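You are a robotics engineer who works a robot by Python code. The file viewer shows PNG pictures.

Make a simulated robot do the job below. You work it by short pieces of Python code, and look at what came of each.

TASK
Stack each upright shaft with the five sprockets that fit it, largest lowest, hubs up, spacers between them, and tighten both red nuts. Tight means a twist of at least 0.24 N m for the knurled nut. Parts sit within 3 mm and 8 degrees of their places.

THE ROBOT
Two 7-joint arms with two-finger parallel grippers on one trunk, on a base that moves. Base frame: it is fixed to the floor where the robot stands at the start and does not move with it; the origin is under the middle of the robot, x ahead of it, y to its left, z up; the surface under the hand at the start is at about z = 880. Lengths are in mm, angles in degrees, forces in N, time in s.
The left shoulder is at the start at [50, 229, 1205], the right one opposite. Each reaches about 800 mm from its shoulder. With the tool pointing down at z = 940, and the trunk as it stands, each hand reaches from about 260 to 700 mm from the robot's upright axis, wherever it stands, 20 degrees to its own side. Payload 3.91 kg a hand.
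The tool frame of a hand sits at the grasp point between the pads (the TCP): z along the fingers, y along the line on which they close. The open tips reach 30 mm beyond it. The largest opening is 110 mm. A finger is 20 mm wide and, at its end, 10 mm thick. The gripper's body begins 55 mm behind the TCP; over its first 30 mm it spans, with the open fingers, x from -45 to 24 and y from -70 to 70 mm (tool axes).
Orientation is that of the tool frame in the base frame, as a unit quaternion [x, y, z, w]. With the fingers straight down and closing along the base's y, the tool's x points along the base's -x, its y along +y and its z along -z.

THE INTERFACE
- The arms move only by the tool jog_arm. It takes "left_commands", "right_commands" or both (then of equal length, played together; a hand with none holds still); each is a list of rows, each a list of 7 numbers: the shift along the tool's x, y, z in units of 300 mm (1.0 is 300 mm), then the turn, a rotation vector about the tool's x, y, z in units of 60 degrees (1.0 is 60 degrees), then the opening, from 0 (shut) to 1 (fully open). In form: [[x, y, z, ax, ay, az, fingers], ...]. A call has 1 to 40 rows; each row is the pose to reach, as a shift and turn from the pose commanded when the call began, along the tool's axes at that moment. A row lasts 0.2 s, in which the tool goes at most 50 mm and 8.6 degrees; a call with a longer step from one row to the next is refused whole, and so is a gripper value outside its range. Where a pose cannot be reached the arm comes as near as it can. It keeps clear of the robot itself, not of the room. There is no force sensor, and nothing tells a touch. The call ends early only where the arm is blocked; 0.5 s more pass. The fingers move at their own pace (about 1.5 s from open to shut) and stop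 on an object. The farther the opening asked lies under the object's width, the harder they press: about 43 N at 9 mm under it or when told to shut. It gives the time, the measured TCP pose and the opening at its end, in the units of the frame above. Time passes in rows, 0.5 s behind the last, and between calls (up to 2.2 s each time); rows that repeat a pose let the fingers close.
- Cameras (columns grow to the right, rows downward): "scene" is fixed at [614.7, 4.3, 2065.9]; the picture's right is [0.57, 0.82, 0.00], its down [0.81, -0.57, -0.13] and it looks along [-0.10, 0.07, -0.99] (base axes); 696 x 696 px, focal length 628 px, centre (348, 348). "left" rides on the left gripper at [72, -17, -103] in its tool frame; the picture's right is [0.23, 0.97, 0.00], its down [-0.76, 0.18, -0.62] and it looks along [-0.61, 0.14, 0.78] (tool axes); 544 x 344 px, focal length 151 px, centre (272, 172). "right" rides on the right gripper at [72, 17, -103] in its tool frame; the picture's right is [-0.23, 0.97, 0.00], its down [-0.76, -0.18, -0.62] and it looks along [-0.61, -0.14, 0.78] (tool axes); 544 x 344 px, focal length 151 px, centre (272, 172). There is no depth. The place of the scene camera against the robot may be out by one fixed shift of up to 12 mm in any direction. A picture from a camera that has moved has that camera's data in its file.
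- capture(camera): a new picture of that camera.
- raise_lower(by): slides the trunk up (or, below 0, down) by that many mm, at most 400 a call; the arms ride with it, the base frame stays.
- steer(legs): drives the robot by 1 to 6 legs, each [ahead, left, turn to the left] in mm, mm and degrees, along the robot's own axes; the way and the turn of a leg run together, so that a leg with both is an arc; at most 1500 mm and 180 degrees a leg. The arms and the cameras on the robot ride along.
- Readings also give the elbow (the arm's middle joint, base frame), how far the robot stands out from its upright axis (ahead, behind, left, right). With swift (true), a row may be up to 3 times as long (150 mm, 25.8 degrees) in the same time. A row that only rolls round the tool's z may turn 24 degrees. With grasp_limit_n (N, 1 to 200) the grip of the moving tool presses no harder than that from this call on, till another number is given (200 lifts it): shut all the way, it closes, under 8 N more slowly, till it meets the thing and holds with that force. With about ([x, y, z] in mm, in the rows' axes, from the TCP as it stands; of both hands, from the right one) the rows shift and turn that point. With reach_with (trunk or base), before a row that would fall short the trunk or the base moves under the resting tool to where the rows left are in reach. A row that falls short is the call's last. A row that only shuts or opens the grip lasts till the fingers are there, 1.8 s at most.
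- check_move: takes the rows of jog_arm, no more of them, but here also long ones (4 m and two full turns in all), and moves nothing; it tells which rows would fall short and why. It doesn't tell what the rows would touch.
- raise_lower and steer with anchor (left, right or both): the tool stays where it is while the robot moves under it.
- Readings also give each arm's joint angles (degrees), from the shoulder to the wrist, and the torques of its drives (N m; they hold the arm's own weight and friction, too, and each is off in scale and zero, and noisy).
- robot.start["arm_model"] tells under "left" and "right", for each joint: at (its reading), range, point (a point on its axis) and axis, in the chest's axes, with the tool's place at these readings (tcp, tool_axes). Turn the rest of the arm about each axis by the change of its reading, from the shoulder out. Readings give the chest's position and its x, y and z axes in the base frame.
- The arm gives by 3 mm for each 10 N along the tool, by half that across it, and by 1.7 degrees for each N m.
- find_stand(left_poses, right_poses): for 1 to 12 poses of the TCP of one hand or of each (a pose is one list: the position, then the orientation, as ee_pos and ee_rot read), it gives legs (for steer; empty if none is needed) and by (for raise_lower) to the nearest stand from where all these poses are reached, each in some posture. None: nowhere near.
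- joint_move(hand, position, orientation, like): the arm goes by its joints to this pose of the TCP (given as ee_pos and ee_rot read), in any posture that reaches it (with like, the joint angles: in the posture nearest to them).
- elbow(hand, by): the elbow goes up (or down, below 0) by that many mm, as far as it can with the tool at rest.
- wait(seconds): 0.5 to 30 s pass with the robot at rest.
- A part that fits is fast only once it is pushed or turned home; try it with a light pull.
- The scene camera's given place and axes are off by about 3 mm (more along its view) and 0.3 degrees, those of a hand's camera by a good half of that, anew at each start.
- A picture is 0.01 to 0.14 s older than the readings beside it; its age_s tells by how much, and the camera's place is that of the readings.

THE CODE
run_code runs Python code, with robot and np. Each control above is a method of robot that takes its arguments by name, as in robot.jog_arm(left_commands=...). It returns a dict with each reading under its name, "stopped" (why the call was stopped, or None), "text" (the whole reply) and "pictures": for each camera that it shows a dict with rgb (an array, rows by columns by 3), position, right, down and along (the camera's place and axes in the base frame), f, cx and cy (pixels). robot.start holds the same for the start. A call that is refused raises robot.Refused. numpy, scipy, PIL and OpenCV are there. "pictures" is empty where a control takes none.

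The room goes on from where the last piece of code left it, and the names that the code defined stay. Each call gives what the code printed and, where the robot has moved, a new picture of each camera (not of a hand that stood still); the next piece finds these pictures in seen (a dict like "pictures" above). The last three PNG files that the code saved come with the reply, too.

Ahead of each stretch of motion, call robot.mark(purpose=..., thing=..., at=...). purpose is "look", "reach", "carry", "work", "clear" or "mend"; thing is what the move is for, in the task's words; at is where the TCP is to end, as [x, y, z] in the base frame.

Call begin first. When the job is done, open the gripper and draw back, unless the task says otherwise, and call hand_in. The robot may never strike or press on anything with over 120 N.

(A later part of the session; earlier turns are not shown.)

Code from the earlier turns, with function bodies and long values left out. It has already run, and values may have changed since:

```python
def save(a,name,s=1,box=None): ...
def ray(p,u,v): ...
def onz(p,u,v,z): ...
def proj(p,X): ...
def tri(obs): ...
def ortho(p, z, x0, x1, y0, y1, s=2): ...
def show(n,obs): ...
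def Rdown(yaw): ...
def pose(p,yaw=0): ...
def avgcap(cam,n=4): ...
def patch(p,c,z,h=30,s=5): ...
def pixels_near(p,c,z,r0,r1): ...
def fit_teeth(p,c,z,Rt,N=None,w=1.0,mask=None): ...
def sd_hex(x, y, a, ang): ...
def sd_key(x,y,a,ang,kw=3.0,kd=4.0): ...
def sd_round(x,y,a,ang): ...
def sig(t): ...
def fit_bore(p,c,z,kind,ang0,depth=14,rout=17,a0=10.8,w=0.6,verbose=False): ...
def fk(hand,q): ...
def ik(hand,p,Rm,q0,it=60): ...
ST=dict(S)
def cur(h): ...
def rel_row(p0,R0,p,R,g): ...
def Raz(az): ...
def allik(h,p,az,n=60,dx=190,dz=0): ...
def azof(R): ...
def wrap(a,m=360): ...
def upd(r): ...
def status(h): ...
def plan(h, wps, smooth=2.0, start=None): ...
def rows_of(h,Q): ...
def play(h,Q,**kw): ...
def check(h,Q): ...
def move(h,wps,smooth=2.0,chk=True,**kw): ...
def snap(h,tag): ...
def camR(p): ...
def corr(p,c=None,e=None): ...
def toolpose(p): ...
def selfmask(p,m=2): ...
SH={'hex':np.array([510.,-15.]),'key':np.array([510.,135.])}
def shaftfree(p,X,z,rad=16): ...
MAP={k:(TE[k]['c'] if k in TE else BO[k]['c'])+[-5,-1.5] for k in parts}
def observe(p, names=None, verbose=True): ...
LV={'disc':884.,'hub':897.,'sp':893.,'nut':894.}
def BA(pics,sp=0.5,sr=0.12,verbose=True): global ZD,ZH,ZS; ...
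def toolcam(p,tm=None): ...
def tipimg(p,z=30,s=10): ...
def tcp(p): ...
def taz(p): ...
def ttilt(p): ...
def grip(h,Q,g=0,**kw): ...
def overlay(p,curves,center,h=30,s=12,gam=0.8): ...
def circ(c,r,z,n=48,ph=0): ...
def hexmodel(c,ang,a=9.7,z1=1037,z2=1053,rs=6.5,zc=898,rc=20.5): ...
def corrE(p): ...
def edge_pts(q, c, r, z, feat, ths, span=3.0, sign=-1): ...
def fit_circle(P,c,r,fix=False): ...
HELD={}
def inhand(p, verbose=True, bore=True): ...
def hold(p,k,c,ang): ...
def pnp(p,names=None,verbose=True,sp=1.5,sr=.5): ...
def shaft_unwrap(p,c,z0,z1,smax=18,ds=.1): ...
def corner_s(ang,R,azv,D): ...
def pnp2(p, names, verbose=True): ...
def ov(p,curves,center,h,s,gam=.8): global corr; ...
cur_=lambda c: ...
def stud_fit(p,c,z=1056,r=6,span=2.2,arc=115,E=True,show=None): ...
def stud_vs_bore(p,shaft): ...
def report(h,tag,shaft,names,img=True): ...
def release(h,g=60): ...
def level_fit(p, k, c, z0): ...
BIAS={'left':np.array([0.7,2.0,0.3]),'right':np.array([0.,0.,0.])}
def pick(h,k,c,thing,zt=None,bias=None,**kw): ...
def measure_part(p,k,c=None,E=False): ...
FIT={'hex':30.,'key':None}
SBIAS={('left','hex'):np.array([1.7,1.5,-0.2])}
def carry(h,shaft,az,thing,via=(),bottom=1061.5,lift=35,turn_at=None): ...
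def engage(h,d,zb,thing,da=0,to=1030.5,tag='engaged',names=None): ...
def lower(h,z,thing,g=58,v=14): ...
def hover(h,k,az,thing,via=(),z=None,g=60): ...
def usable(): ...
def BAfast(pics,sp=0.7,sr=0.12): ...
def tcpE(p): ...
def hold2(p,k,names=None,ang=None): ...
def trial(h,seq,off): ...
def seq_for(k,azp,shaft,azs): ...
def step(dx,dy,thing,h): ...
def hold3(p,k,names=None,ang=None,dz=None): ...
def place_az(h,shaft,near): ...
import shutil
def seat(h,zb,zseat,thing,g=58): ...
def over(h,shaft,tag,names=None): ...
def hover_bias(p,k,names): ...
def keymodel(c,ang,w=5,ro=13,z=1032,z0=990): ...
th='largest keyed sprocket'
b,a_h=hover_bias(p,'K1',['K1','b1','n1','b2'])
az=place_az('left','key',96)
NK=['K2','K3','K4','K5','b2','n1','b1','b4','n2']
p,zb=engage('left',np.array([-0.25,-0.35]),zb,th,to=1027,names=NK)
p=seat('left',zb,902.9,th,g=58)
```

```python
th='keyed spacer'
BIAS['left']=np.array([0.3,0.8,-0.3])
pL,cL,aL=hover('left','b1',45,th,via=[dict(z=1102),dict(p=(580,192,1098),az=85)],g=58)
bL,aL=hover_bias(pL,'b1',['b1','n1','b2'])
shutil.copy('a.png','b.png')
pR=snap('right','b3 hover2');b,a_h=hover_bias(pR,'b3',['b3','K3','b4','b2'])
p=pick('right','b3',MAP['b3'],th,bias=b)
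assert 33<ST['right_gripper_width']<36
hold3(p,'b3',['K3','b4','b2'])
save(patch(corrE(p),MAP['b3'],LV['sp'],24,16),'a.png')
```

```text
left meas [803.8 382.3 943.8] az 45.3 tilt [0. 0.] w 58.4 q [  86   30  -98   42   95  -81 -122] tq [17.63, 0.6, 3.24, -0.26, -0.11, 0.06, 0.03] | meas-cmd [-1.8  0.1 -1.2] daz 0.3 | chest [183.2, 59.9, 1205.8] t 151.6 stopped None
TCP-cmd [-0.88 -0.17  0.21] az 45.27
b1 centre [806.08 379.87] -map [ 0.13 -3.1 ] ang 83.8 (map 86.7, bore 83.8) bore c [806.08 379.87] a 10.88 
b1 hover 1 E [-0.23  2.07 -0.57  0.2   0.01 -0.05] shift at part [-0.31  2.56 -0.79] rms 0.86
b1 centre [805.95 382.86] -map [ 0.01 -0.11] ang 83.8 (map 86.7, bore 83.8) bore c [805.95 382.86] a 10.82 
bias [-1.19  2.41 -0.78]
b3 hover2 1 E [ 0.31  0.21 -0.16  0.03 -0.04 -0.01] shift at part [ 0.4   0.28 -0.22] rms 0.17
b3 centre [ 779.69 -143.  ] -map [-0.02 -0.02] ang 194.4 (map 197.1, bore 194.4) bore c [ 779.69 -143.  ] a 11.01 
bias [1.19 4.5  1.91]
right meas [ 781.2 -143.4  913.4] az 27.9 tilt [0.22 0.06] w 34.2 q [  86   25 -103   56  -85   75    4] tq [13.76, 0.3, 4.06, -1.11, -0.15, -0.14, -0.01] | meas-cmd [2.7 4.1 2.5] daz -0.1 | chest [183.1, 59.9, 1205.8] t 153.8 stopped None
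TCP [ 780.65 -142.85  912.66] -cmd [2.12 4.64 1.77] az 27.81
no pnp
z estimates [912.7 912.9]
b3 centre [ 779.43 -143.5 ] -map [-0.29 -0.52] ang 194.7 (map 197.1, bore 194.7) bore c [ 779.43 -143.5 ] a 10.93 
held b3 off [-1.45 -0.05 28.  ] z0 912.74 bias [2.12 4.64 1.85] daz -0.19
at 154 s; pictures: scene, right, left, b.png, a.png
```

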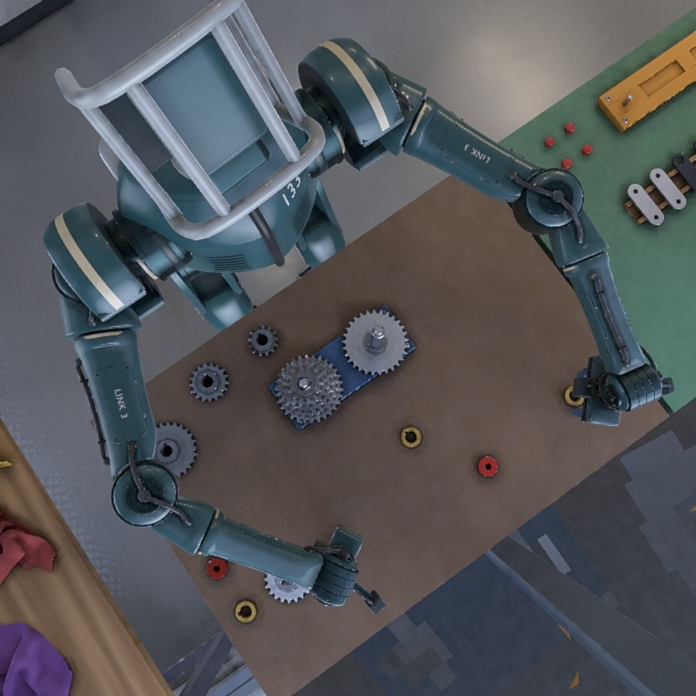

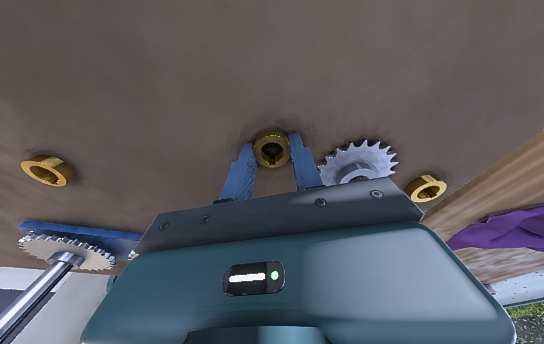

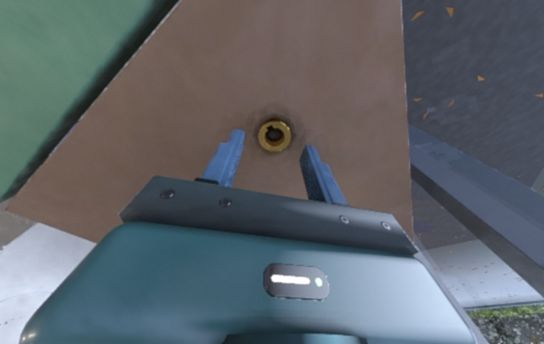

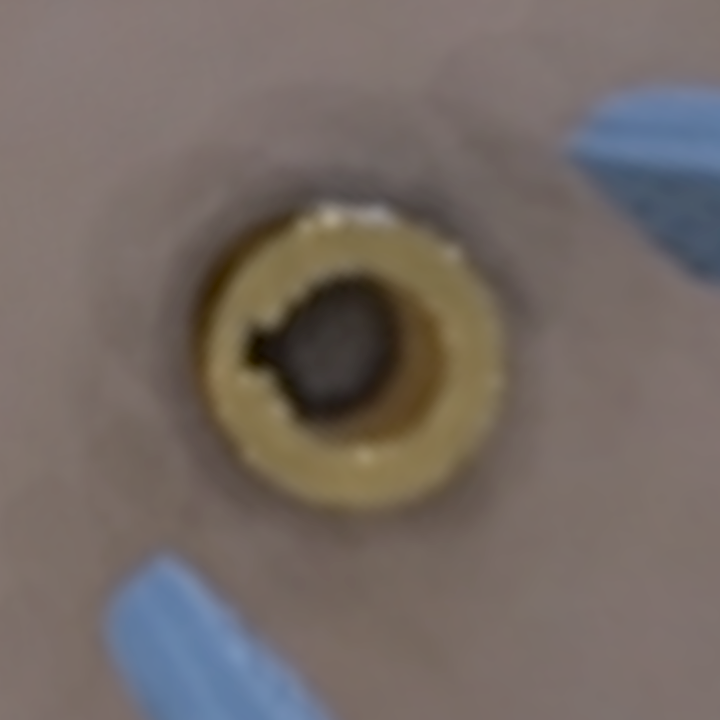

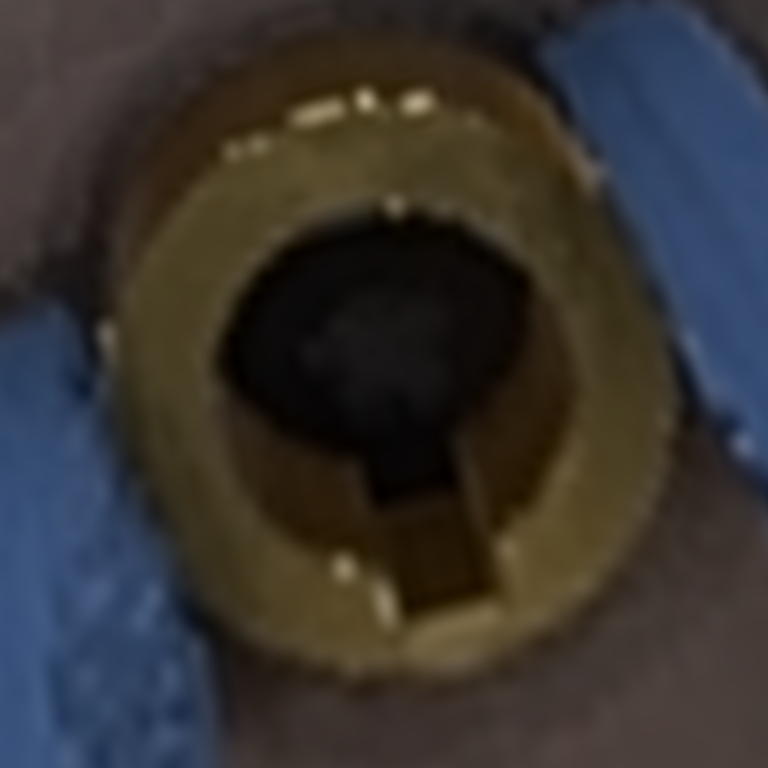

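```python
HELD['right']['ang']=194.2
SBIAS['right','key']=np.array([1.2,4.0,1.6])
az=place_az('right','key',100);print(az)
r=carry('right','key',az,th,via=[(650,-5)])
NK=['K2','K3','K4','K5','b2','n1','b4','n2']
p,d,zb=over('right','key','b3 over',names=NK)
```

```text
103.80000000000001
right meas [ 511.2  134.3 1096.6] az 103.6 tilt [0.32 0.04] w 34.2 q [106   3 -90 101 -74  88  -6] tq [9.77, 2.31, 5.88, -2.11, -0.22, -0.16, -0.06] | meas-cmd [1.9 3.  4.6] daz -0.2 | chest [183.3, 61.4, 1204.0] t 157.5 stopped None
b3 over 2 E [ 0.49  0.18  0.01  0.05 -0.12 -0.01] shift at part [ 0.76  0.29 -0.05] rms 0.41
TCP [ 510.38  135.65 1095.49] az 103.64 tilt [ 0.22 -0.02] {'pred': [510.78, 134.22], 'pang': 270.03, 'bore': [510.51, 133.07], 'bang': 271.45, 'a': 10.75, 'bottom': 1063.44}
bias [1.83 4.62 3.4 ] err [-0.73 -0.61] err by bore [-0.47  0.55] bottom 1063.4 cmd [ 509.31  131.32 1092.04] 103.8
at 157 s; pictures: scene, right, a.png
```

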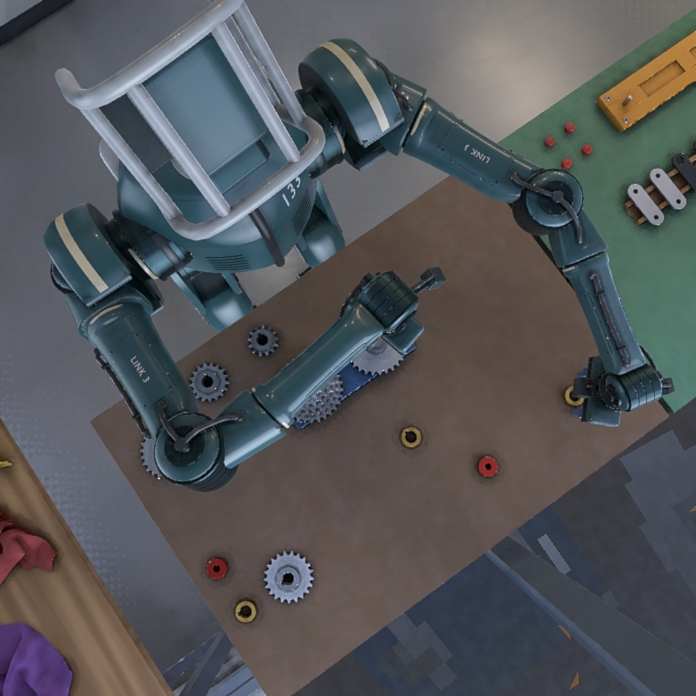

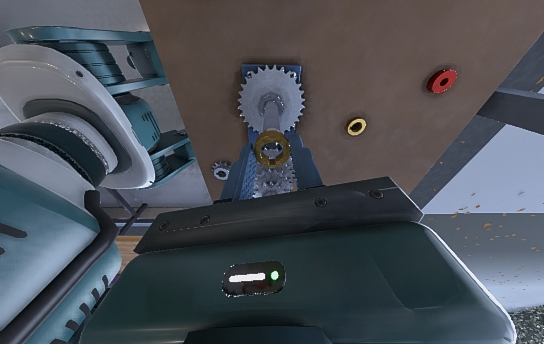

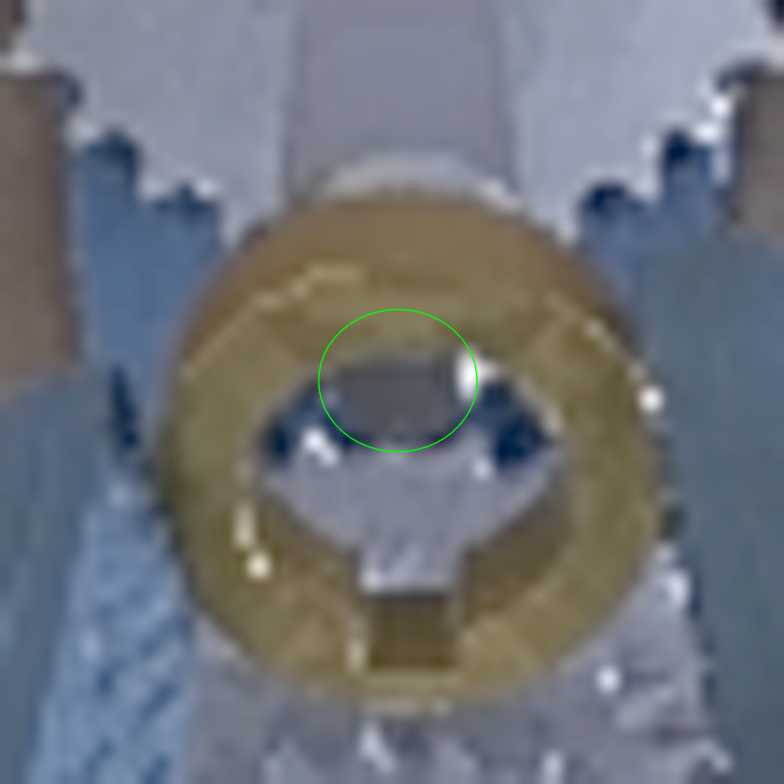

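```python
print(ST['right_elbow'])
p,zb=engage('right',np.array([-0.6,-0.4]),zb,th,to=1027,names=NK)
if zb<1030:
    p=seat('right',zb,920.7,th,g=60)
    try: pnp2(p,NK)
    except Exception: print('no pnp')
c=SH['key']
save(ov(p,[(circ(c,18,z),col) for z,col in [(920.6,(0,255,0)),(932.6,(255,255,0))]],np.r_[c,925],36,12,.7),'a.png')
```

```text
[527.2, -165.6, 1290.2]
right meas [ 510.6  133.7 1059.8] az 103.6 tilt [0.32 0.04] w 34.2 q [103   3 -93 103 -78  85  -5] tq [9.75, 2.05, 5.84, -1.97, -0.11, -0.2, -0.05] | meas-cmd [1.9 2.8 4.1] daz -0.2 | chest [183.3, 61.4, 1204.0] t 159.4 stopped None
b3 engaged 2 E [ 1.09  0.43  0.02  0.07 -0.18  0.07] shift at part [ 1.6   0.59 -0.06] rms 0.67
bottom 1026.0 (asked 1027.0) bias [1.83 4.76 2.35]
right meas [ 509.6  133.9 1006.8] az 103.6 tilt [0.23 0.11] w 34.2 q [ 98   2 -98 103 -84  80  -4] tq [10.2, 0.77, 5.93, -1.69, -0.21, -0.24, 0.0] | meas-cmd [0.9 3.  2.4] daz -0.2 | chest [183.2, 61.4, 1204.0] t 161.0 stopped None
right meas [ 510.   133.8 1007.9] az 103.6 tilt [0.23 0.11] w 59.5 q [ 98   2 -98 103 -84  80  -4] tq [10.34, 1.74, 5.78, -1.03, -0.17, -0.17, 0.04] | meas-cmd [1.3 2.9 3.5] daz -0.2 | chest [183.2, 61.4, 1204.0] t 161.8 stopped None
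b3 released 2 E [ 0.89  0.27 -0.04  0.05 -0.12  0.01] shift at part [ 1.18  0.38 -0.09] rms 0.59
at 162 s; pictures: scene, right, a.png
```

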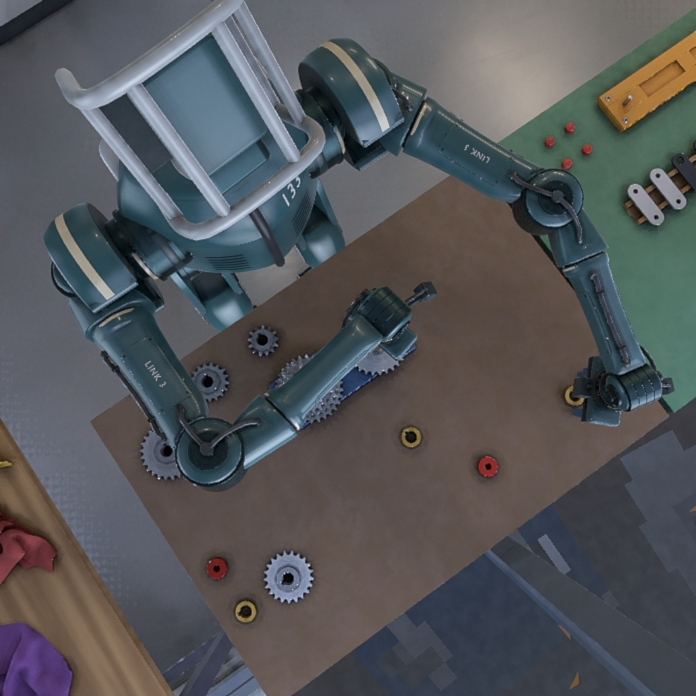

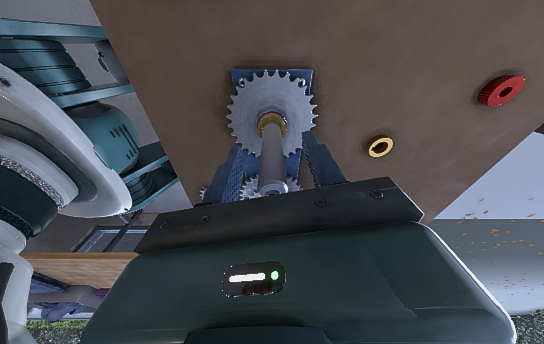

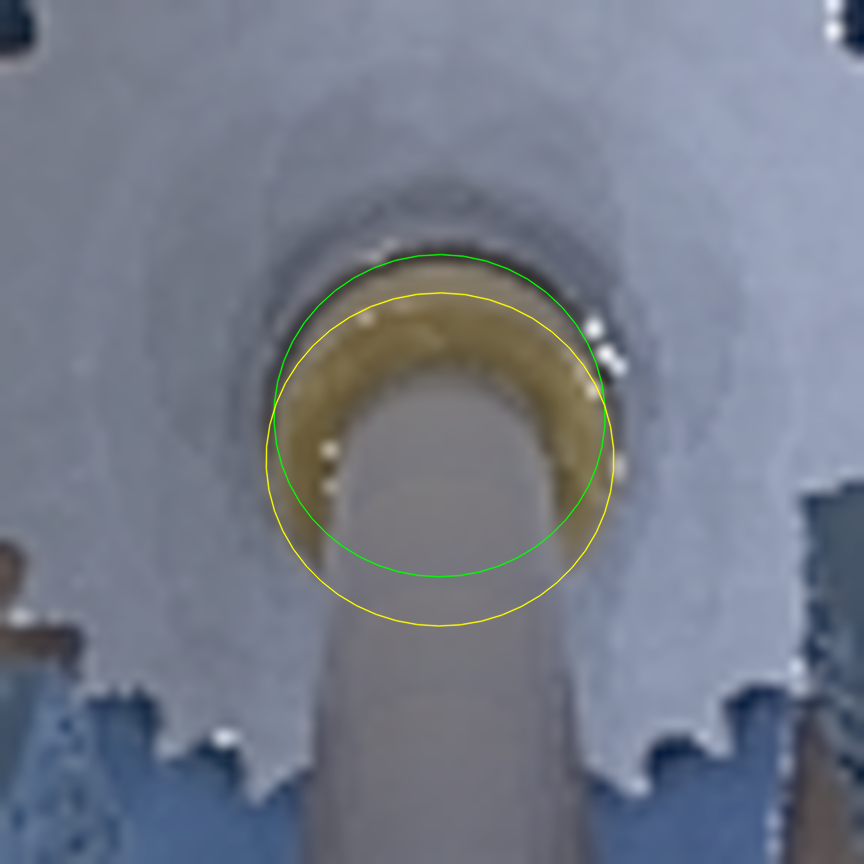

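```python
BIAS['right']=np.array([1.5,3.5,2.0])
th='second keyed sprocket'
p,c,a=hover('right','K2',10,th,via=[dict(z=1100),dict(p=(490,-100,1098),az=55)],g=62)
b,a_h=hover_bias(p,'K2',['K2','K4','K5'])
```

```text
right meas [ 452.  -296.9  952.2] az 9.5 tilt [-0.03  0.34] w 61.6 q [  94   96 -110  137 -101   80   32] tq [4.27, -0.89, 4.49, 0.52, -0.21, -0.18, 0.02] | meas-cmd [-0.2  3.7  2.2] daz -0.5 | chest [182.6, 61.4, 1206.6] t 166.0 stopped None
TCP-cmd [1.09 4.74 1.2 ] az 9.51
K2 centre [ 455.08 -297.16] -map [ 1.37 -0.05] ang 162.7 (map 162.6, bore 163.6) bore c [ 455.15 -297.13] a 11.04 R 49.39
K2 hover 2 E [-0.84  0.    0.38  0.01  0.1   0.  ] shift at part [-1.08  0.03  0.52] rms 0.35
K2 centre [ 453.7  -297.11] -map [ 0. -0.] ang 162.7 (map 162.6, bore 163.6) bore c [ 453.78 -297.08] a 11.08 R 49.56
bias [0.06 4.76 1.71]
at 166 s; pictures: scene, right, a.png
```

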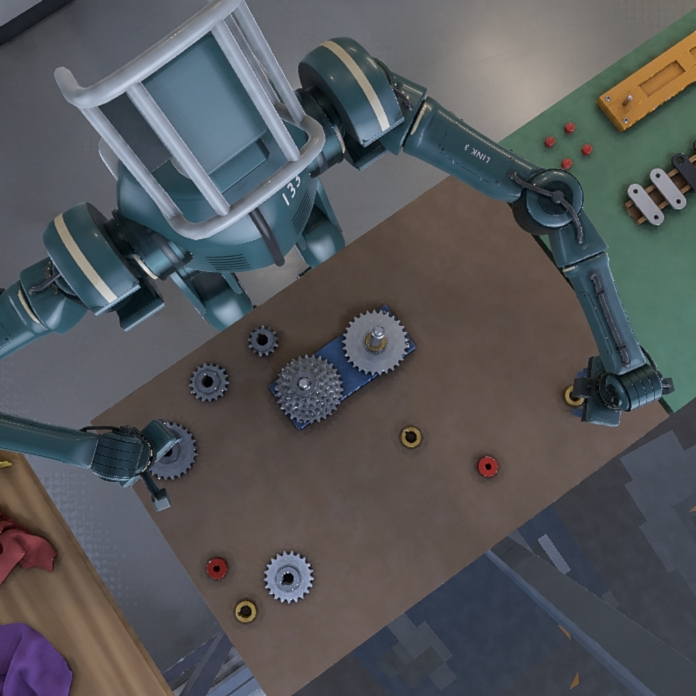

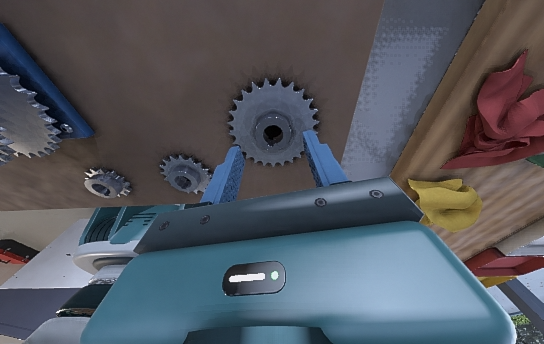

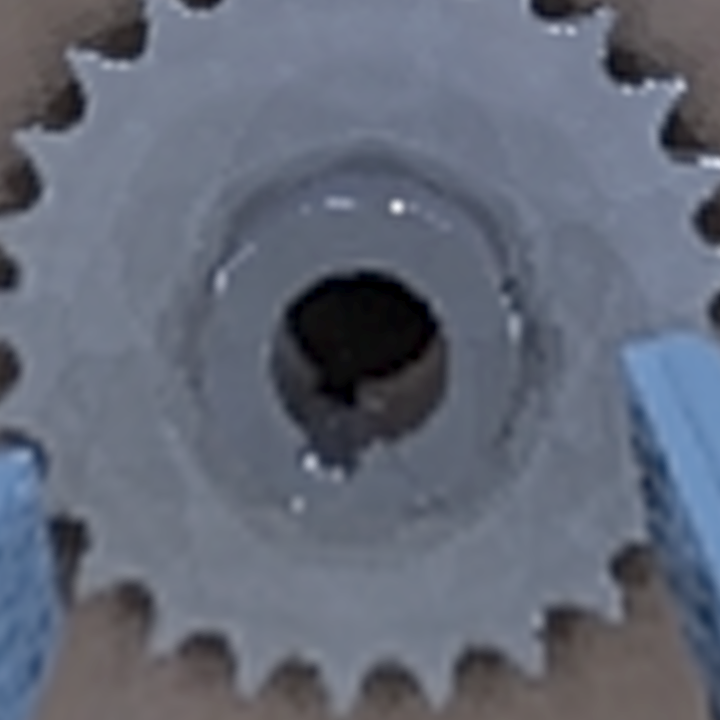

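```python
p=pick('right','K2',MAP['K2'],th,bias=b)
assert 38<ST['right_gripper_width']<41
hold3(p,'K2',['K2','K4','K5']);HELD['right']['daz']=-0.25
SBIAS['right','key']=np.array([1.6,4.4,2.4])
az=place_az('right','key',117);print(az)
r=carry('right','key',az,th,via=[(484,-140)])
NK=['K3','K4','K5','b2','n1','b4','n2']
p,d,zb=over('right','key','K2 over',names=NK)
```

```text
right meas [ 453.5 -298.   919.2] az 9.5 tilt [0.09 0.35] w 39.6 q [  90   94 -113  134 -106   74   33] tq [3.94, 0.59, 4.07, 0.34, -0.14, -0.25, 0.01] | meas-cmd [-0.1  3.9  2.9] daz -0.5 | chest [182.5, 61.4, 1206.6] t 168.3 stopped None
TCP [ 454.67 -295.95  917.49] -cmd [1.02 5.93 1.22] az 9.45
K2 gripped 2 E [-0.43 -0.89  0.06 -0.08  0.07  0.04] shift at part [-0.6  -1.14  0.14] rms 0.41
z estimates [917.6 918.7 918.3]
K2 centre [ 453.43 -297.08] -map [-0.27  0.03] ang 162.6 (map 162.6, bore 161.4) bore c [ 453.33 -297.1 ] a 11.10 R 49.41
held K2 off [-6.5e-01  2.0e-02  2.8e+01] z0 918.17 bias [0.45 4.83 1.9 ] daz -0.55
117.0993554007157
right meas [ 508.6  132.6 1098. ] az 116.8 tilt [0.38 0.17] w 39.6 q [107   4 -90 102 -74  87 -19] tq [10.52, 3.03, 6.52, -2.32, -0.33, -0.31, 0.02] | meas-cmd [-0.3  2.5  1.3] daz -0.3 | chest [182.8, 61.4, 1206.9] t 172.4 stopped None
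K2 over 4 E [-0.36  0.48  0.92  0.    0.07 -0.08] shift at part [-0.62  0.45  0.9 ] rms 0.47
TCP [ 510.55  134.24 1098.33] az 116.80 tilt [0.52 0.24] {'pred': [511.11, 133.78], 'pang': 269.95, 'teeth': [511.3, 133.04], 'tang': 269.76, 'R': 49.3, 'bore': [510.75, 133.16], 'bang': 274.08, 'a': 10.78, 'bottom': 1060.84}
bias [1.04 4.62 2.56] err [ 0.31 -0.34] err by bore [0.67 0.29] bottom 1061.7 cmd [ 508.89  130.07 1096.67] 117.1
at 172 s; pictures: scene, right, a.png
```

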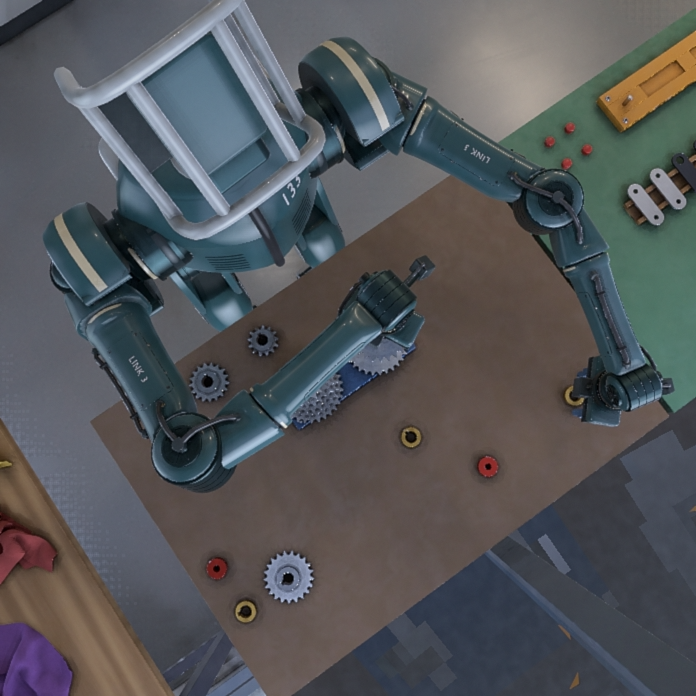

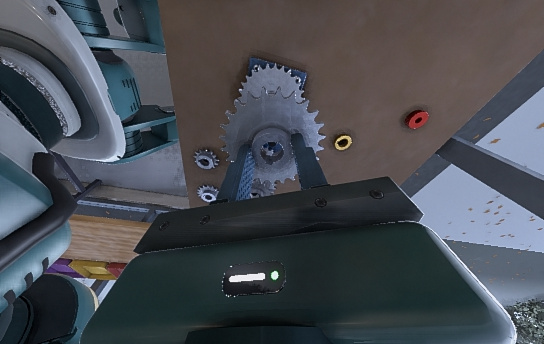

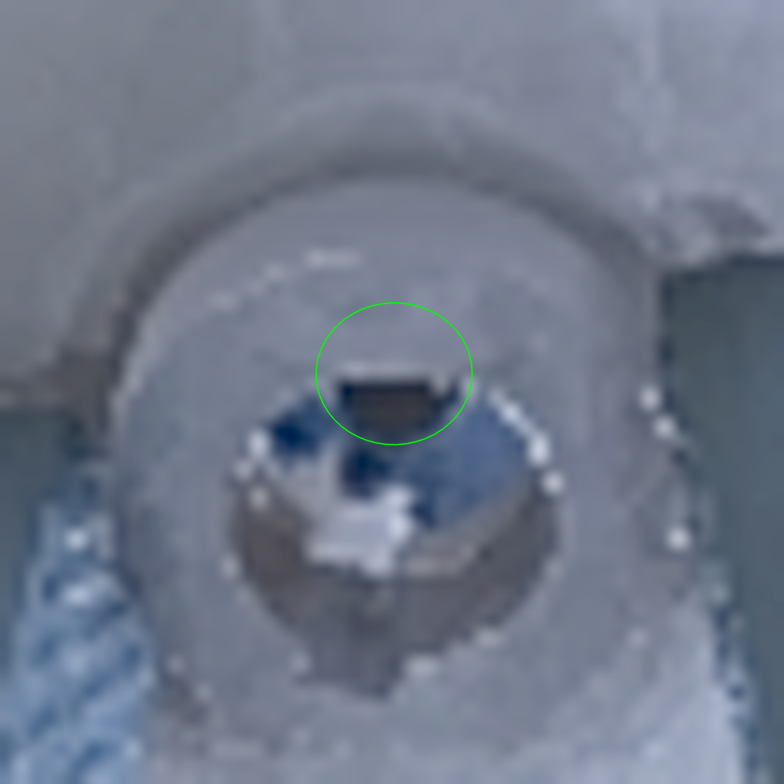

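```python
p,zb=engage('right',np.array([0.3,0.0]),zb,th,to=1027,da=0.2,names=NK)
if zb<1030:
    p=seat('right',zb,932.9,th,g=60)
    try: pnp2(p,NK)
    except Exception: print('no pnp')
    level_fit(p,'K2',SH['key'],938)
save(p['rgb'],'a.png',5,(170,30,370,210))
```

```text
right meas [ 509.9  132.  1064.5] az 116.8 tilt [0.38 0.17] w 39.6 q [104   3 -93 103 -78  84 -18] tq [10.94, 1.78, 6.94, -2.23, -0.42, -0.34, 0.04] | meas-cmd [0.7 1.9 2.6] daz -0.5 | chest [182.7, 61.4, 1206.9] t 174.3 stopped None
K2 engaged 4 E [-0.08  0.34 -0.    0.05  0.05 -0.08] shift at part [-0.31  0.42 -0.08] rms 0.47
bottom 1027.6 (asked 1027.0) bias [1.16 4.15 3.18]
right meas [ 510.8  132.8 1006.2] az 116.8 tilt [ 0.26 -0.02] w 39.6 q [ 98   2 -99 104 -84  80 -17] tq [10.85, 0.99, 7.57, -2.5, -0.72, -0.64, 0.0] | meas-cmd [1.6 2.7 2.7] daz -0.5 | chest [182.5, 61.1, 1206.9] t 176.0 stopped None
right meas [ 512.2  134.3 1006.3] az 117.1 tilt [0.32 0.08] w 60.5 q [ 98   2 -99 103 -84  80 -17] tq [10.54, 1.83, 5.99, -1.09, -0.18, -0.24, 0.02] | meas-cmd [3.  4.2 2.8] daz -0.2 | chest [182.6, 61.4, 1206.9] t 176.8 stopped None
no pnp
K2 disc top z 941.1 centre [511.3 134. ] R 48.8 (50.2) phase 11.1
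at 177 s; pictures: scene, right, a.png
```

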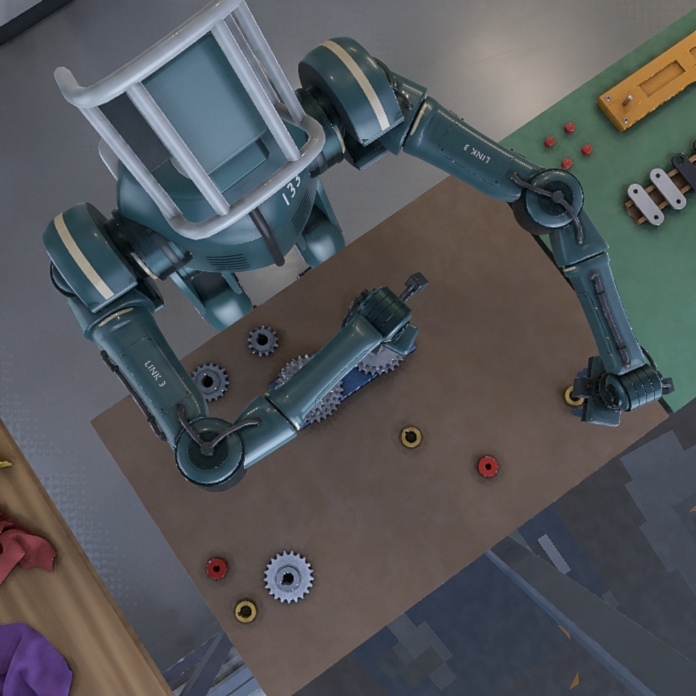

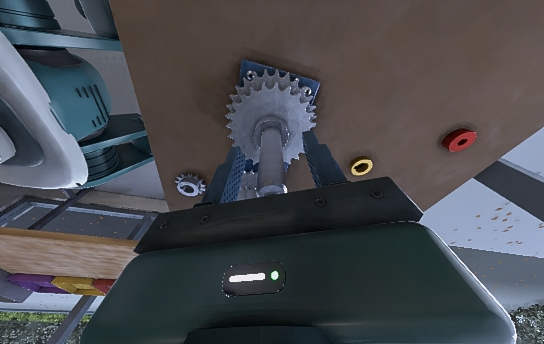

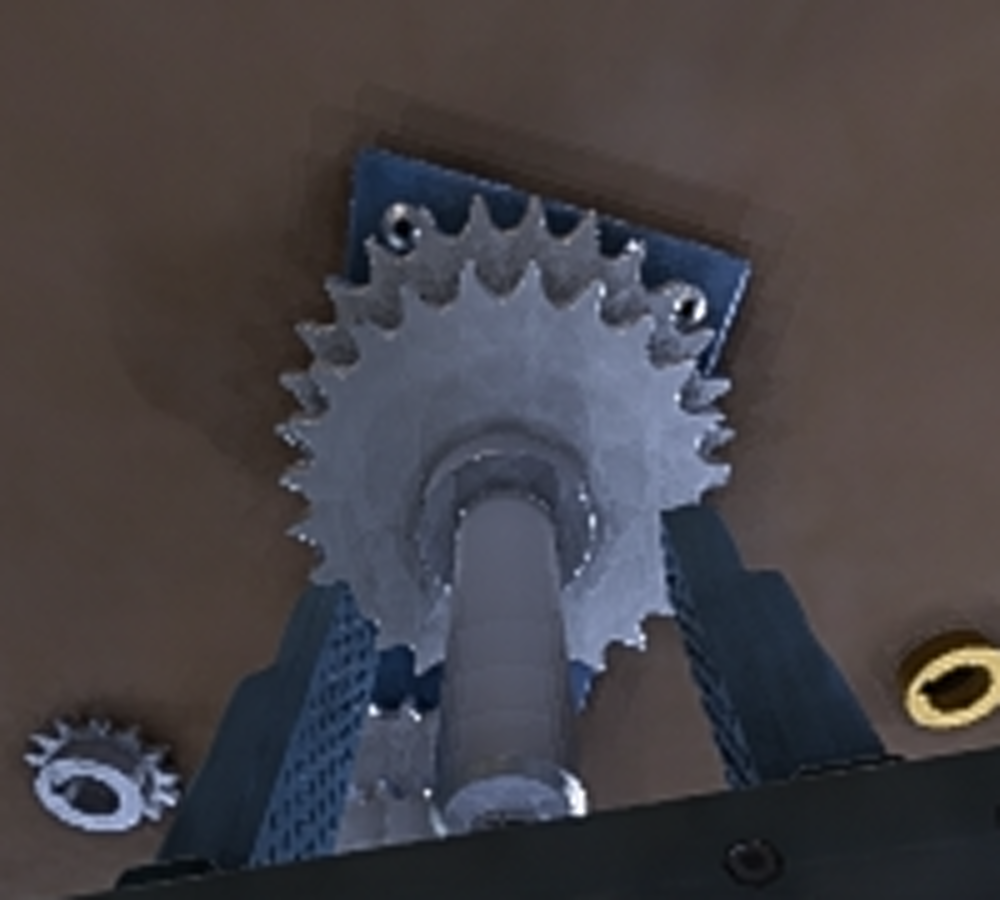

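```python
BIAS['right']=np.array([1.5,4.2,2.0])
pR,c,a=hover('right','K3',105,'third keyed sprocket',via=[dict(z=1100),dict(p=(590,30,1098))],g=62)
bR,aR=hover_bias(pR,'K3',['K3','b4','n2','K4'])
shutil.copy('a.png','b.png')
th='keyed spacer'
pL=snap('left','b1 hover2');bL,aL2=hover_bias(pL,'b1',['b1'])
p=pick('left','b1',MAP['b1'],th,bias=bL)
assert 33<ST['left_gripper_width']<36
hold3(p,'b1',['n1'])
save(patch(corrE(p),MAP['b1'],LV['sp'],24,16),'a.png')
```

```text
right meas [ 766.3 -244.8  952.9] az 105.0 tilt [0.39 0.13] w 61.3 q [ 88  38 -99  62 -87  80 -81] tq [12.7, 0.92, 4.8, -1.03, -0.22, -0.19, 0.05] | meas-cmd [-1.4  0.8  2.9] daz -0.0 | chest [182.5, 61.4, 1206.7] t 180.7 stopped None
TCP-cmd [0.75 1.05 2.73] az 104.89
K3 centre [ 769.68 -243.58] -map [ 0.45 -2.22] ang 275.2 (map 275.2, bore 275.4) bore c [ 769.71 -243.42] a 11.01 R 41.80
K3 hover 2 E [-0.34  1.32 -0.38  0.2   0.03 -0.01] shift at part [-0.43  1.78 -0.64] rms 0.59
K3 centre [ 769.21 -241.39] -map [-0.01 -0.03] ang 275.2 (map 275.2, bore 275.4) bore c [ 769.25 -241.24] a 10.95 R 41.61
bias [0.35 2.77 2.19]
b1 hover2 1 E [-0.57  1.15 -0.29  0.13  0.05 -0.05] shift at part [-0.75  1.47 -0.4 ] rms 0.55
b1 centre [805.99 382.89] -map [ 0.05 -0.08] ang 84.0 (map 86.7, bore 84.0) bore c [805.99 382.89] a 10.73 
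bias [-1.25  1.23 -1.47]
left meas [806.  381.  913.1] az 44.9 tilt [0.11 0.04] w 34.4 q [  82   28  -98   38   95  -78 -124] tq [16.99, 0.06, 3.02, -0.62, -0.04, -0.08, -0.08] | meas-cmd [-1.2 -0.7 -1.2] daz -0.1 | chest [182.5, 61.4, 1206.7] t 182.5 stopped None
TCP [806.95 381.81 913.44] -cmd [-0.24  0.07 -0.83] az 44.91
no pnp
z estimates [913.4 913.1]
b1 centre [807.32 381.89] -map [ 1.38 -1.08] ang 82.7 (map 86.7, bore 82.7) bore c [807.32 381.89] a 10.93 
held b1 off [ 0.28  0.23 28.  ] z0 913.32 bias [-0.24  0.07 -0.94] daz -0.09
at 183 s; pictures: scene, right, left, b.png, a.png
```

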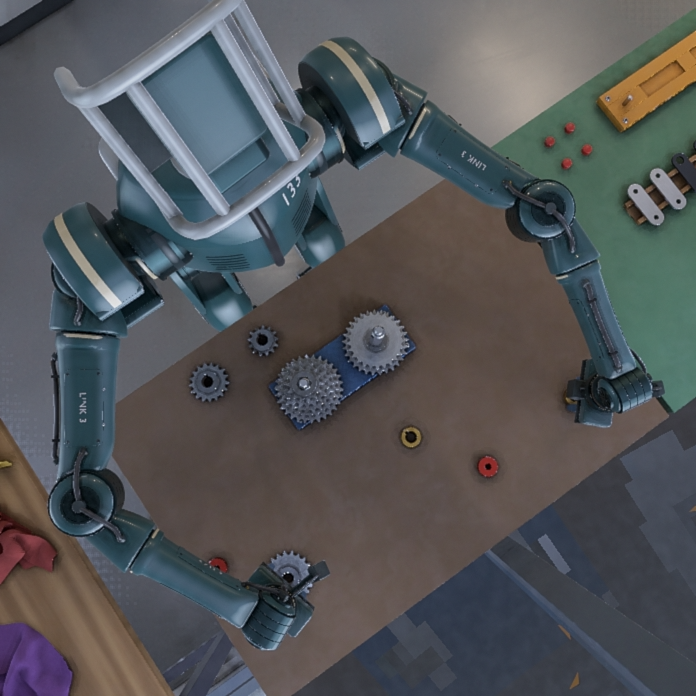

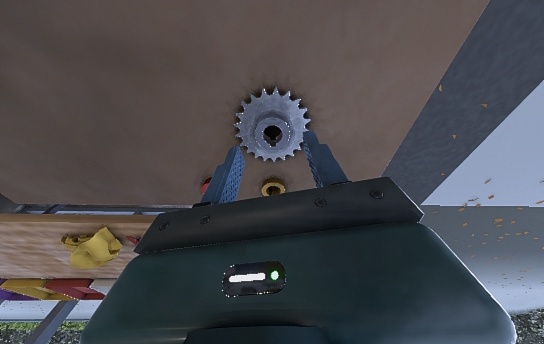

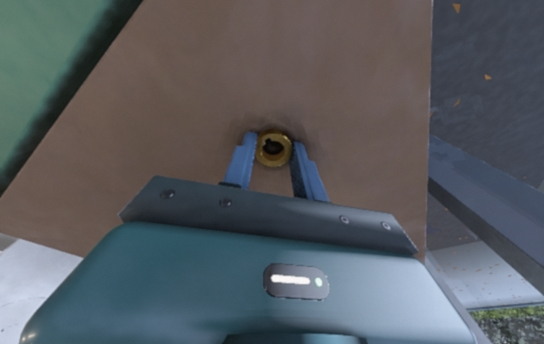

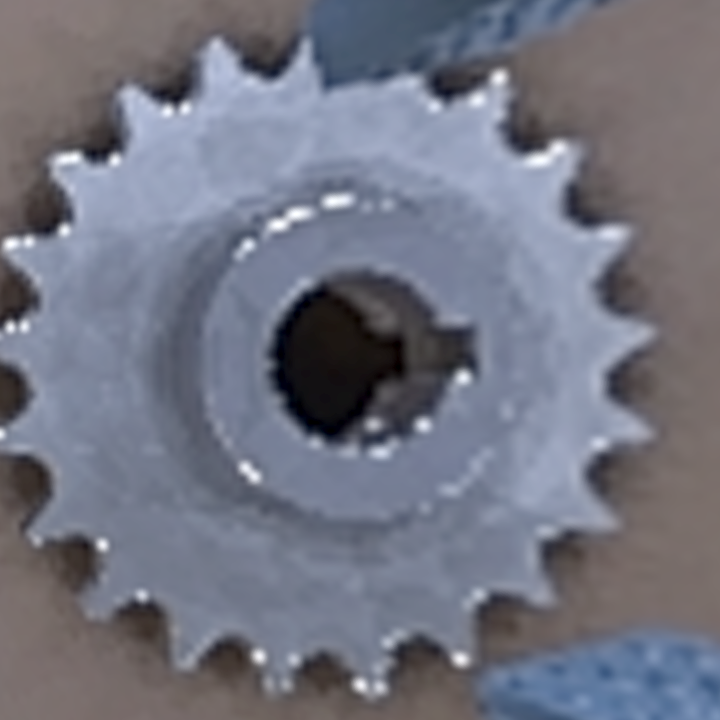

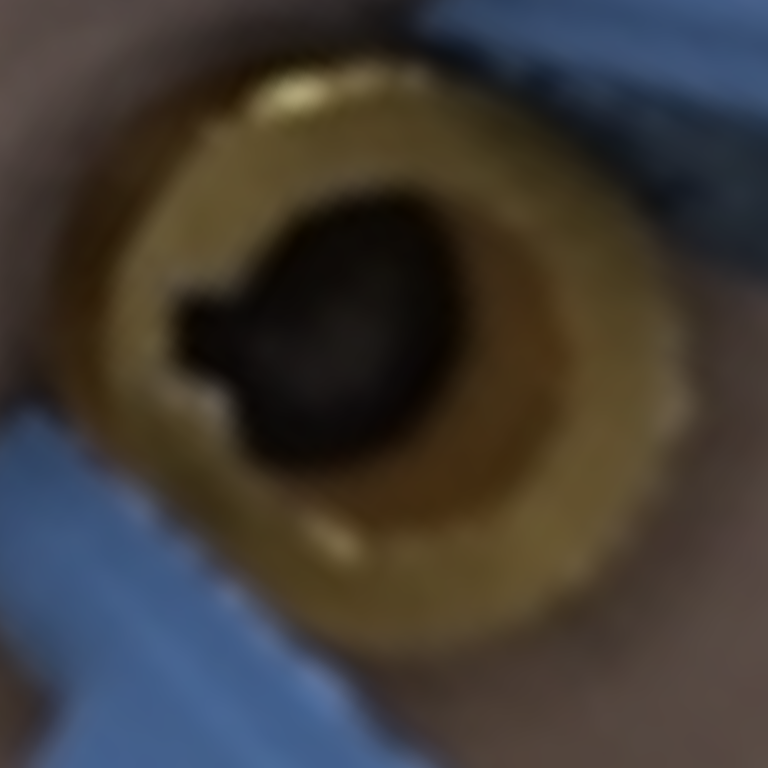

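```python
HELD['left']['ang']=84.3;HELD['left']['daz']=0.1
SBIAS['left','key']=np.array([1.5,2.0,-0.8])
az=place_az('left','key',230);print(az)
r=carry('left','key',az,th,via=[(640,243)])
NK=['K3','K4','K5','b2','n1','b4','n2']
p,d,zb=over('left','key','b1 over',names=NK)
```

```text
230.512049666021
left meas [ 508.9  132.2 1095.1] az -129.6 tilt [-0.2   0.16] w 34.5 q [ 117   30 -100  122  112  -81  139] tq [10.69, 0.35, 4.11, -1.62, -0.05, 0.05, -0.11] | meas-cmd [-0.8  0.2  0.1] daz -0.1 | chest [182.3, 60.5, 1203.4] t 188.6 stopped None
b1 over 1 E [ 0.23  0.46  0.2   0.1  -0.08  0.06] shift at part [0.34 0.73 0.36] rms 0.35
TCP [ 509.6   132.94 1095.53] az -129.54 tilt [-0.16  0.07] {'pred': [509.16, 132.9], 'pang': -90.15, 'bore': [509.26, 131.69], 'bang': -82.41, 'a': 11.53, 'bottom': 1062.89}
bias [0.28 1.69 0.87] err [1.3  0.27] err by bore [1.2  1.48] bottom 1063.2 cmd [ 509.65  131.98 1095.02] 230.5
at 189 s; pictures: scene, left, a.png
```

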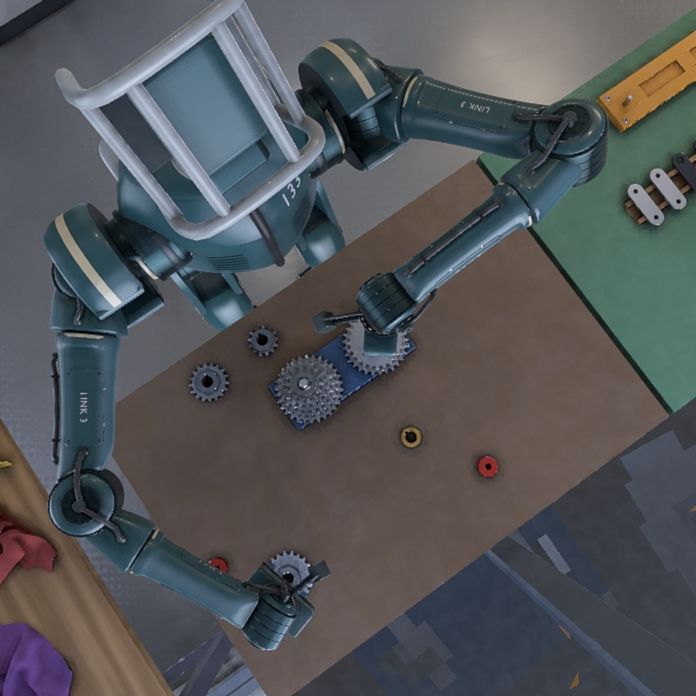

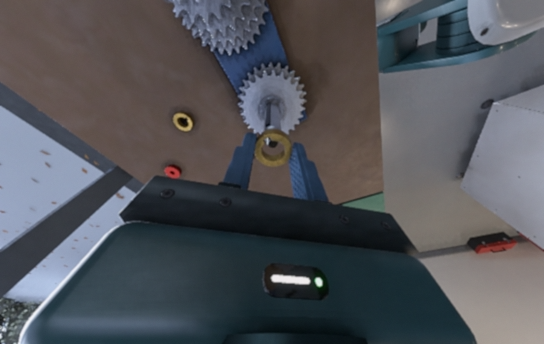

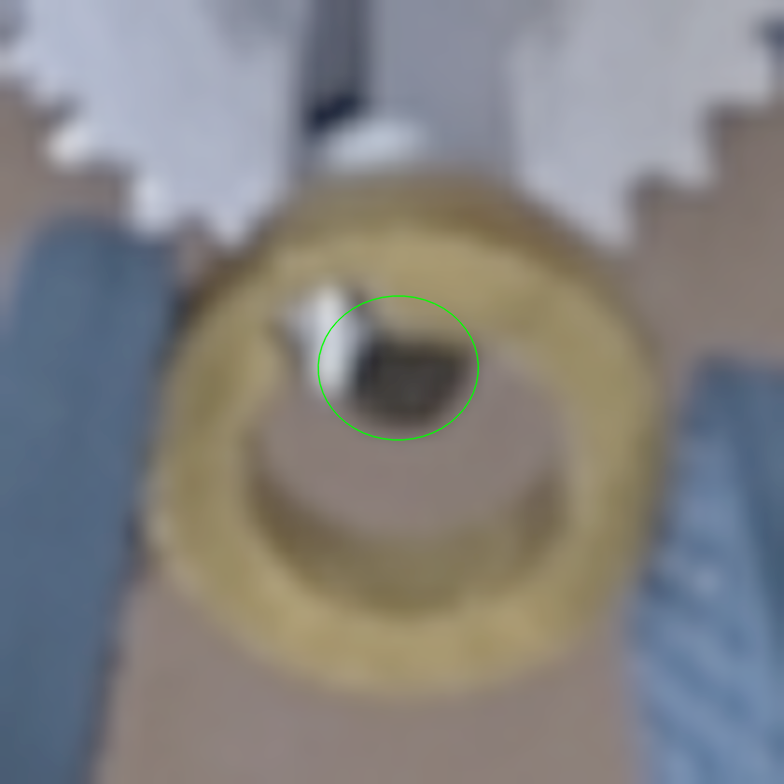

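```python
p,zb=engage('left',np.array([1.05,0.35]),zb,th,to=1027,names=NK)
if zb<1030:
    p=seat('left',zb,950.7,th,g=58)
    try: pnp2(p,NK)
    except Exception: print('no pnp')
c=SH['key']
save(ov(p,[(circ(c,18,z),col) for z,col in [(950.6,(0,255,0)),(962.6,(255,255,0))]],np.r_[c,955],36,12,.7),'a.png')
```

```text
left meas [ 510.   131.7 1057.8] az -129.6 tilt [0. 0.] w 34.5 q [ 113   30 -104  124  106  -78  141] tq [10.37, 0.21, 3.89, -0.67, 0.29, -0.33, -0.12] | meas-cmd [-0.7 -0.6 -1. ] daz -0.1 | chest [182.6, 60.4, 1203.4] t 190.5 stopped None
b1 engaged 1 E [ 0.27  0.87  0.28  0.17 -0.09  0.12] shift at part [0.34 1.32 0.52] rms 0.57
bottom 1026.1 (asked 1027.0) bias [-0.29  2.01 -0.01]
left meas [ 510.8  132.3 1004.6] az -129.7 tilt [-0.26  0.01] w 34.5 q [ 108   28 -110  124   97  -72  142] tq [11.85, 0.26, 3.97, -1.51, -0.43, -0.32, -0.04] | meas-cmd [ 0.1 -0.  -2.1] daz -0.2 | chest [181.7, 61.5, 1204.6] t 192.0 stopped None
left meas [ 511.7  132.  1006.1] az -129.7 tilt [-0.05  0.1 ] w 57.3 q [ 108   28 -110  124   97  -72  143] tq [11.64, -0.65, 4.13, -0.59, -0.03, 0.0, -0.03] | meas-cmd [ 1.  -0.3 -0.6] daz -0.2 | chest [182.1, 61.6, 1204.5] t 192.8 stopped None
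b1 released 1 E [ 0.17  0.51  0.21  0.08 -0.06  0.07] shift at part [0.21 0.74 0.34] rms 0.33
at 193 s; pictures: scene, left, a.png
```

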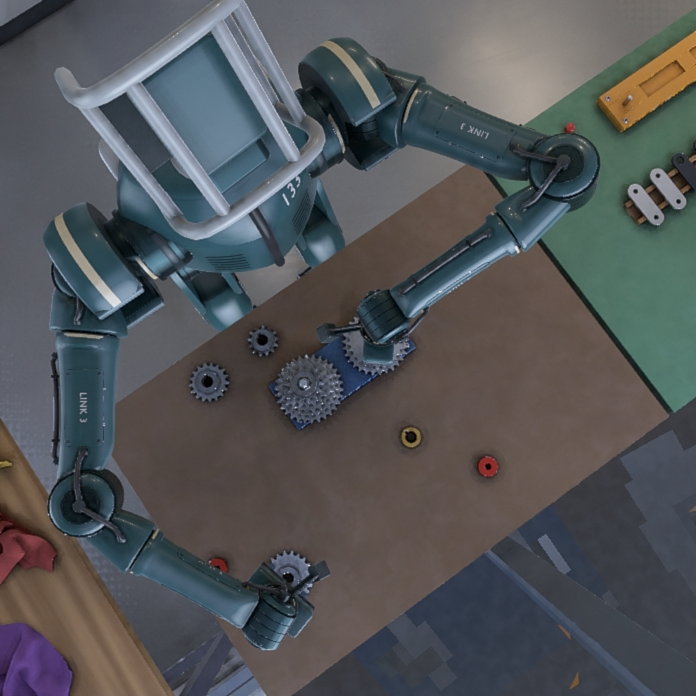

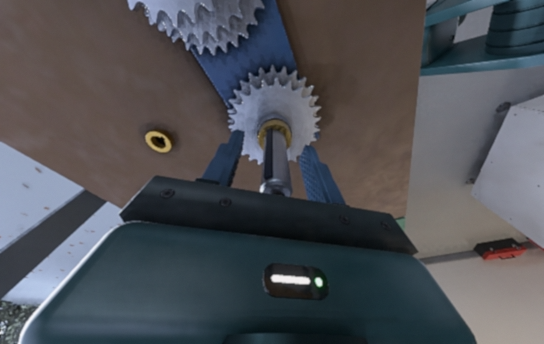

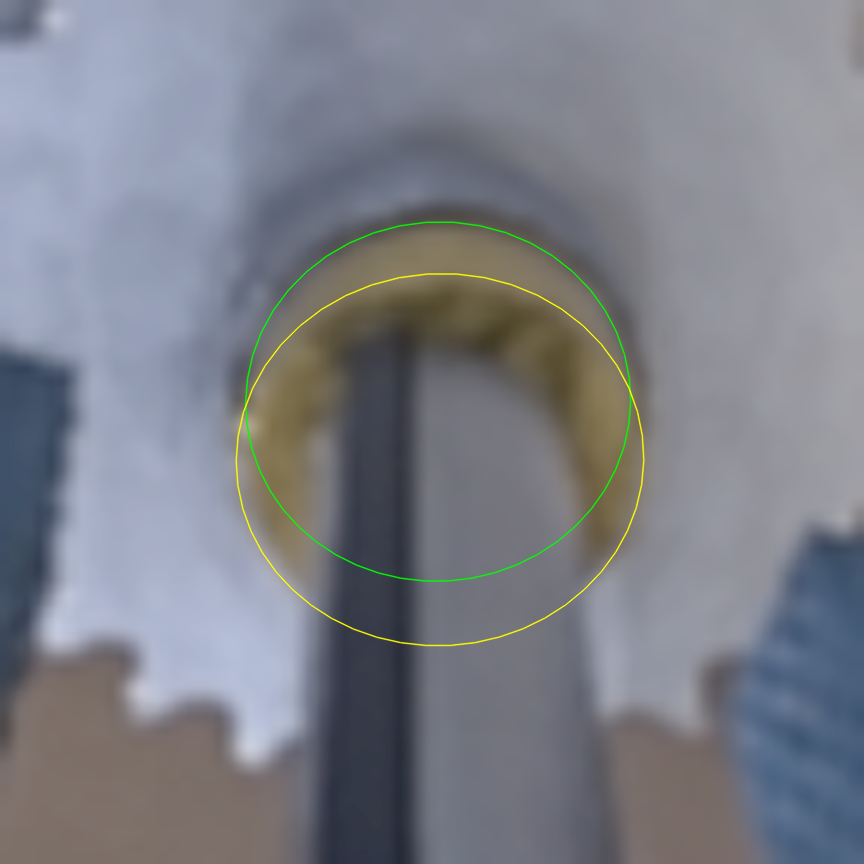

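```python
robot.mark(purpose='clear',thing='keyed spacer',at=[715,330,1090])
r=move('left',[dict(z=1102),dict(p=(580,200,1100),az=205),dict(p=(715,330,1090),az=150)])
th='third keyed sprocket'
pR=snap('right','K3 hover2');bR,aR=hover_bias(pR,'K3',['K3','b4','n2','K4'])
p=pick('right','K3',MAP['K3'],th,bias=bR)
assert 38<ST['right_gripper_width']<41
hold3(p,'K3',['K3','K4','b4']);HELD['right']['daz']=-0.2
SBIAS['right','key']=np.array([1.3,4.4,2.6])
az=place_az('right','key',100);print(az)
r=carry('right','key',az,th,via=[(635,-45)])
NK=['K4','K5','b2','n1','b4','n2']
p,d,zb=over('right','key','K3 over',names=NK)
```

```text
left meas [ 714.5  328.7 1089.3] az 150.2 tilt [0.03 0.11] w 57.3 q [ 105   44 -100   81  101  -92    7] tq [14.28, -2.25, 4.63, -0.61, -0.11, 0.07, 0.02] | meas-cmd [-0.5 -1.3 -0.7] daz 0.2 | chest [182.0, 61.6, 1204.5] t 196.2 stopped None
K3 hover2 2 E [-0.25  1.44 -0.48  0.19  0.03 -0.01] shift at part [-0.33  1.88 -0.73] rms 0.58
K3 centre [ 769.23 -241.37] -map [ 0.   -0.01] ang 275.2 (map 275.2, bore 275.1) bore c [ 769.22 -241.31] a 10.96 R 41.59
bias [0.66 2.96 2.22]
right meas [ 767.5 -244.   918.4] az 104.8 tilt [0.21 0.27] w 38.9 q [  85   37 -101   60  -86   76  -82] tq [12.58, 0.48, 4.92, -1.18, -0.08, -0.04, -0.02] | meas-cmd [-1.1  0.3  2.6] daz -0.2 | chest [182.2, 61.6, 1204.5] t 198.2 stopped None
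TCP [ 769.97 -242.31  918.93] -cmd [1.4  2.01 3.17] az 104.76
K3 gripped 2 E [-0.51  0.92 -0.36  0.12  0.08 -0.02] shift at part [-0.73  1.19 -0.52] rms 0.48
z estimates [918.4 917.9 917.1]
K3 centre [ 769.23 -240.99] -map [0.01 0.37] ang 274.9 (map 275.2, bore 275.6) bore c [ 769.13 -240.82] a 10.91 R 41.60
held K3 off [ 2.0e-02 -6.0e-02  2.8e+01] z0 917.70 bias [0.71 3.14 1.94] daz -0.24
100.0163156872008
right meas [ 511.   132.5 1099.9] az 100.0 tilt [0.22 0.26] w 38.9 q [108   4 -91 102 -72  86  -3] tq [10.05, 2.73, 6.44, -2.26, -0.24, -0.18, -0.01] | meas-cmd [1.4 3.  3.9] daz -0.0 | chest [182.2, 61.7, 1205.1] t 201.8 stopped None
K3 over 2 E [ 0.14 -0.02  0.04  0.01 -0.06 -0.05] shift at part [0.21 0.   0.02] rms 0.23
TCP [ 511.33  134.81 1097.9 ] az 99.88 tilt [0.34 0.27] {'pred': [511.42, 134.96], 'pang': 270.06, 'teeth': [508.24, 126.42], 'tang': 277.33, 'R': 55.51, 'bore': [511.72, 134.28], 'bang': 266.26, 'a': 10.5, 'bottom': 1060.88}
bias [1.97 5.33 1.92] err [-0.84 -1.06] err by bore [-1.13 -0.38] bottom 1060.9 cmd [ 509.57  129.49 1096.  ] 100.0
at 202 s; pictures: scene, right, left, a.png
```

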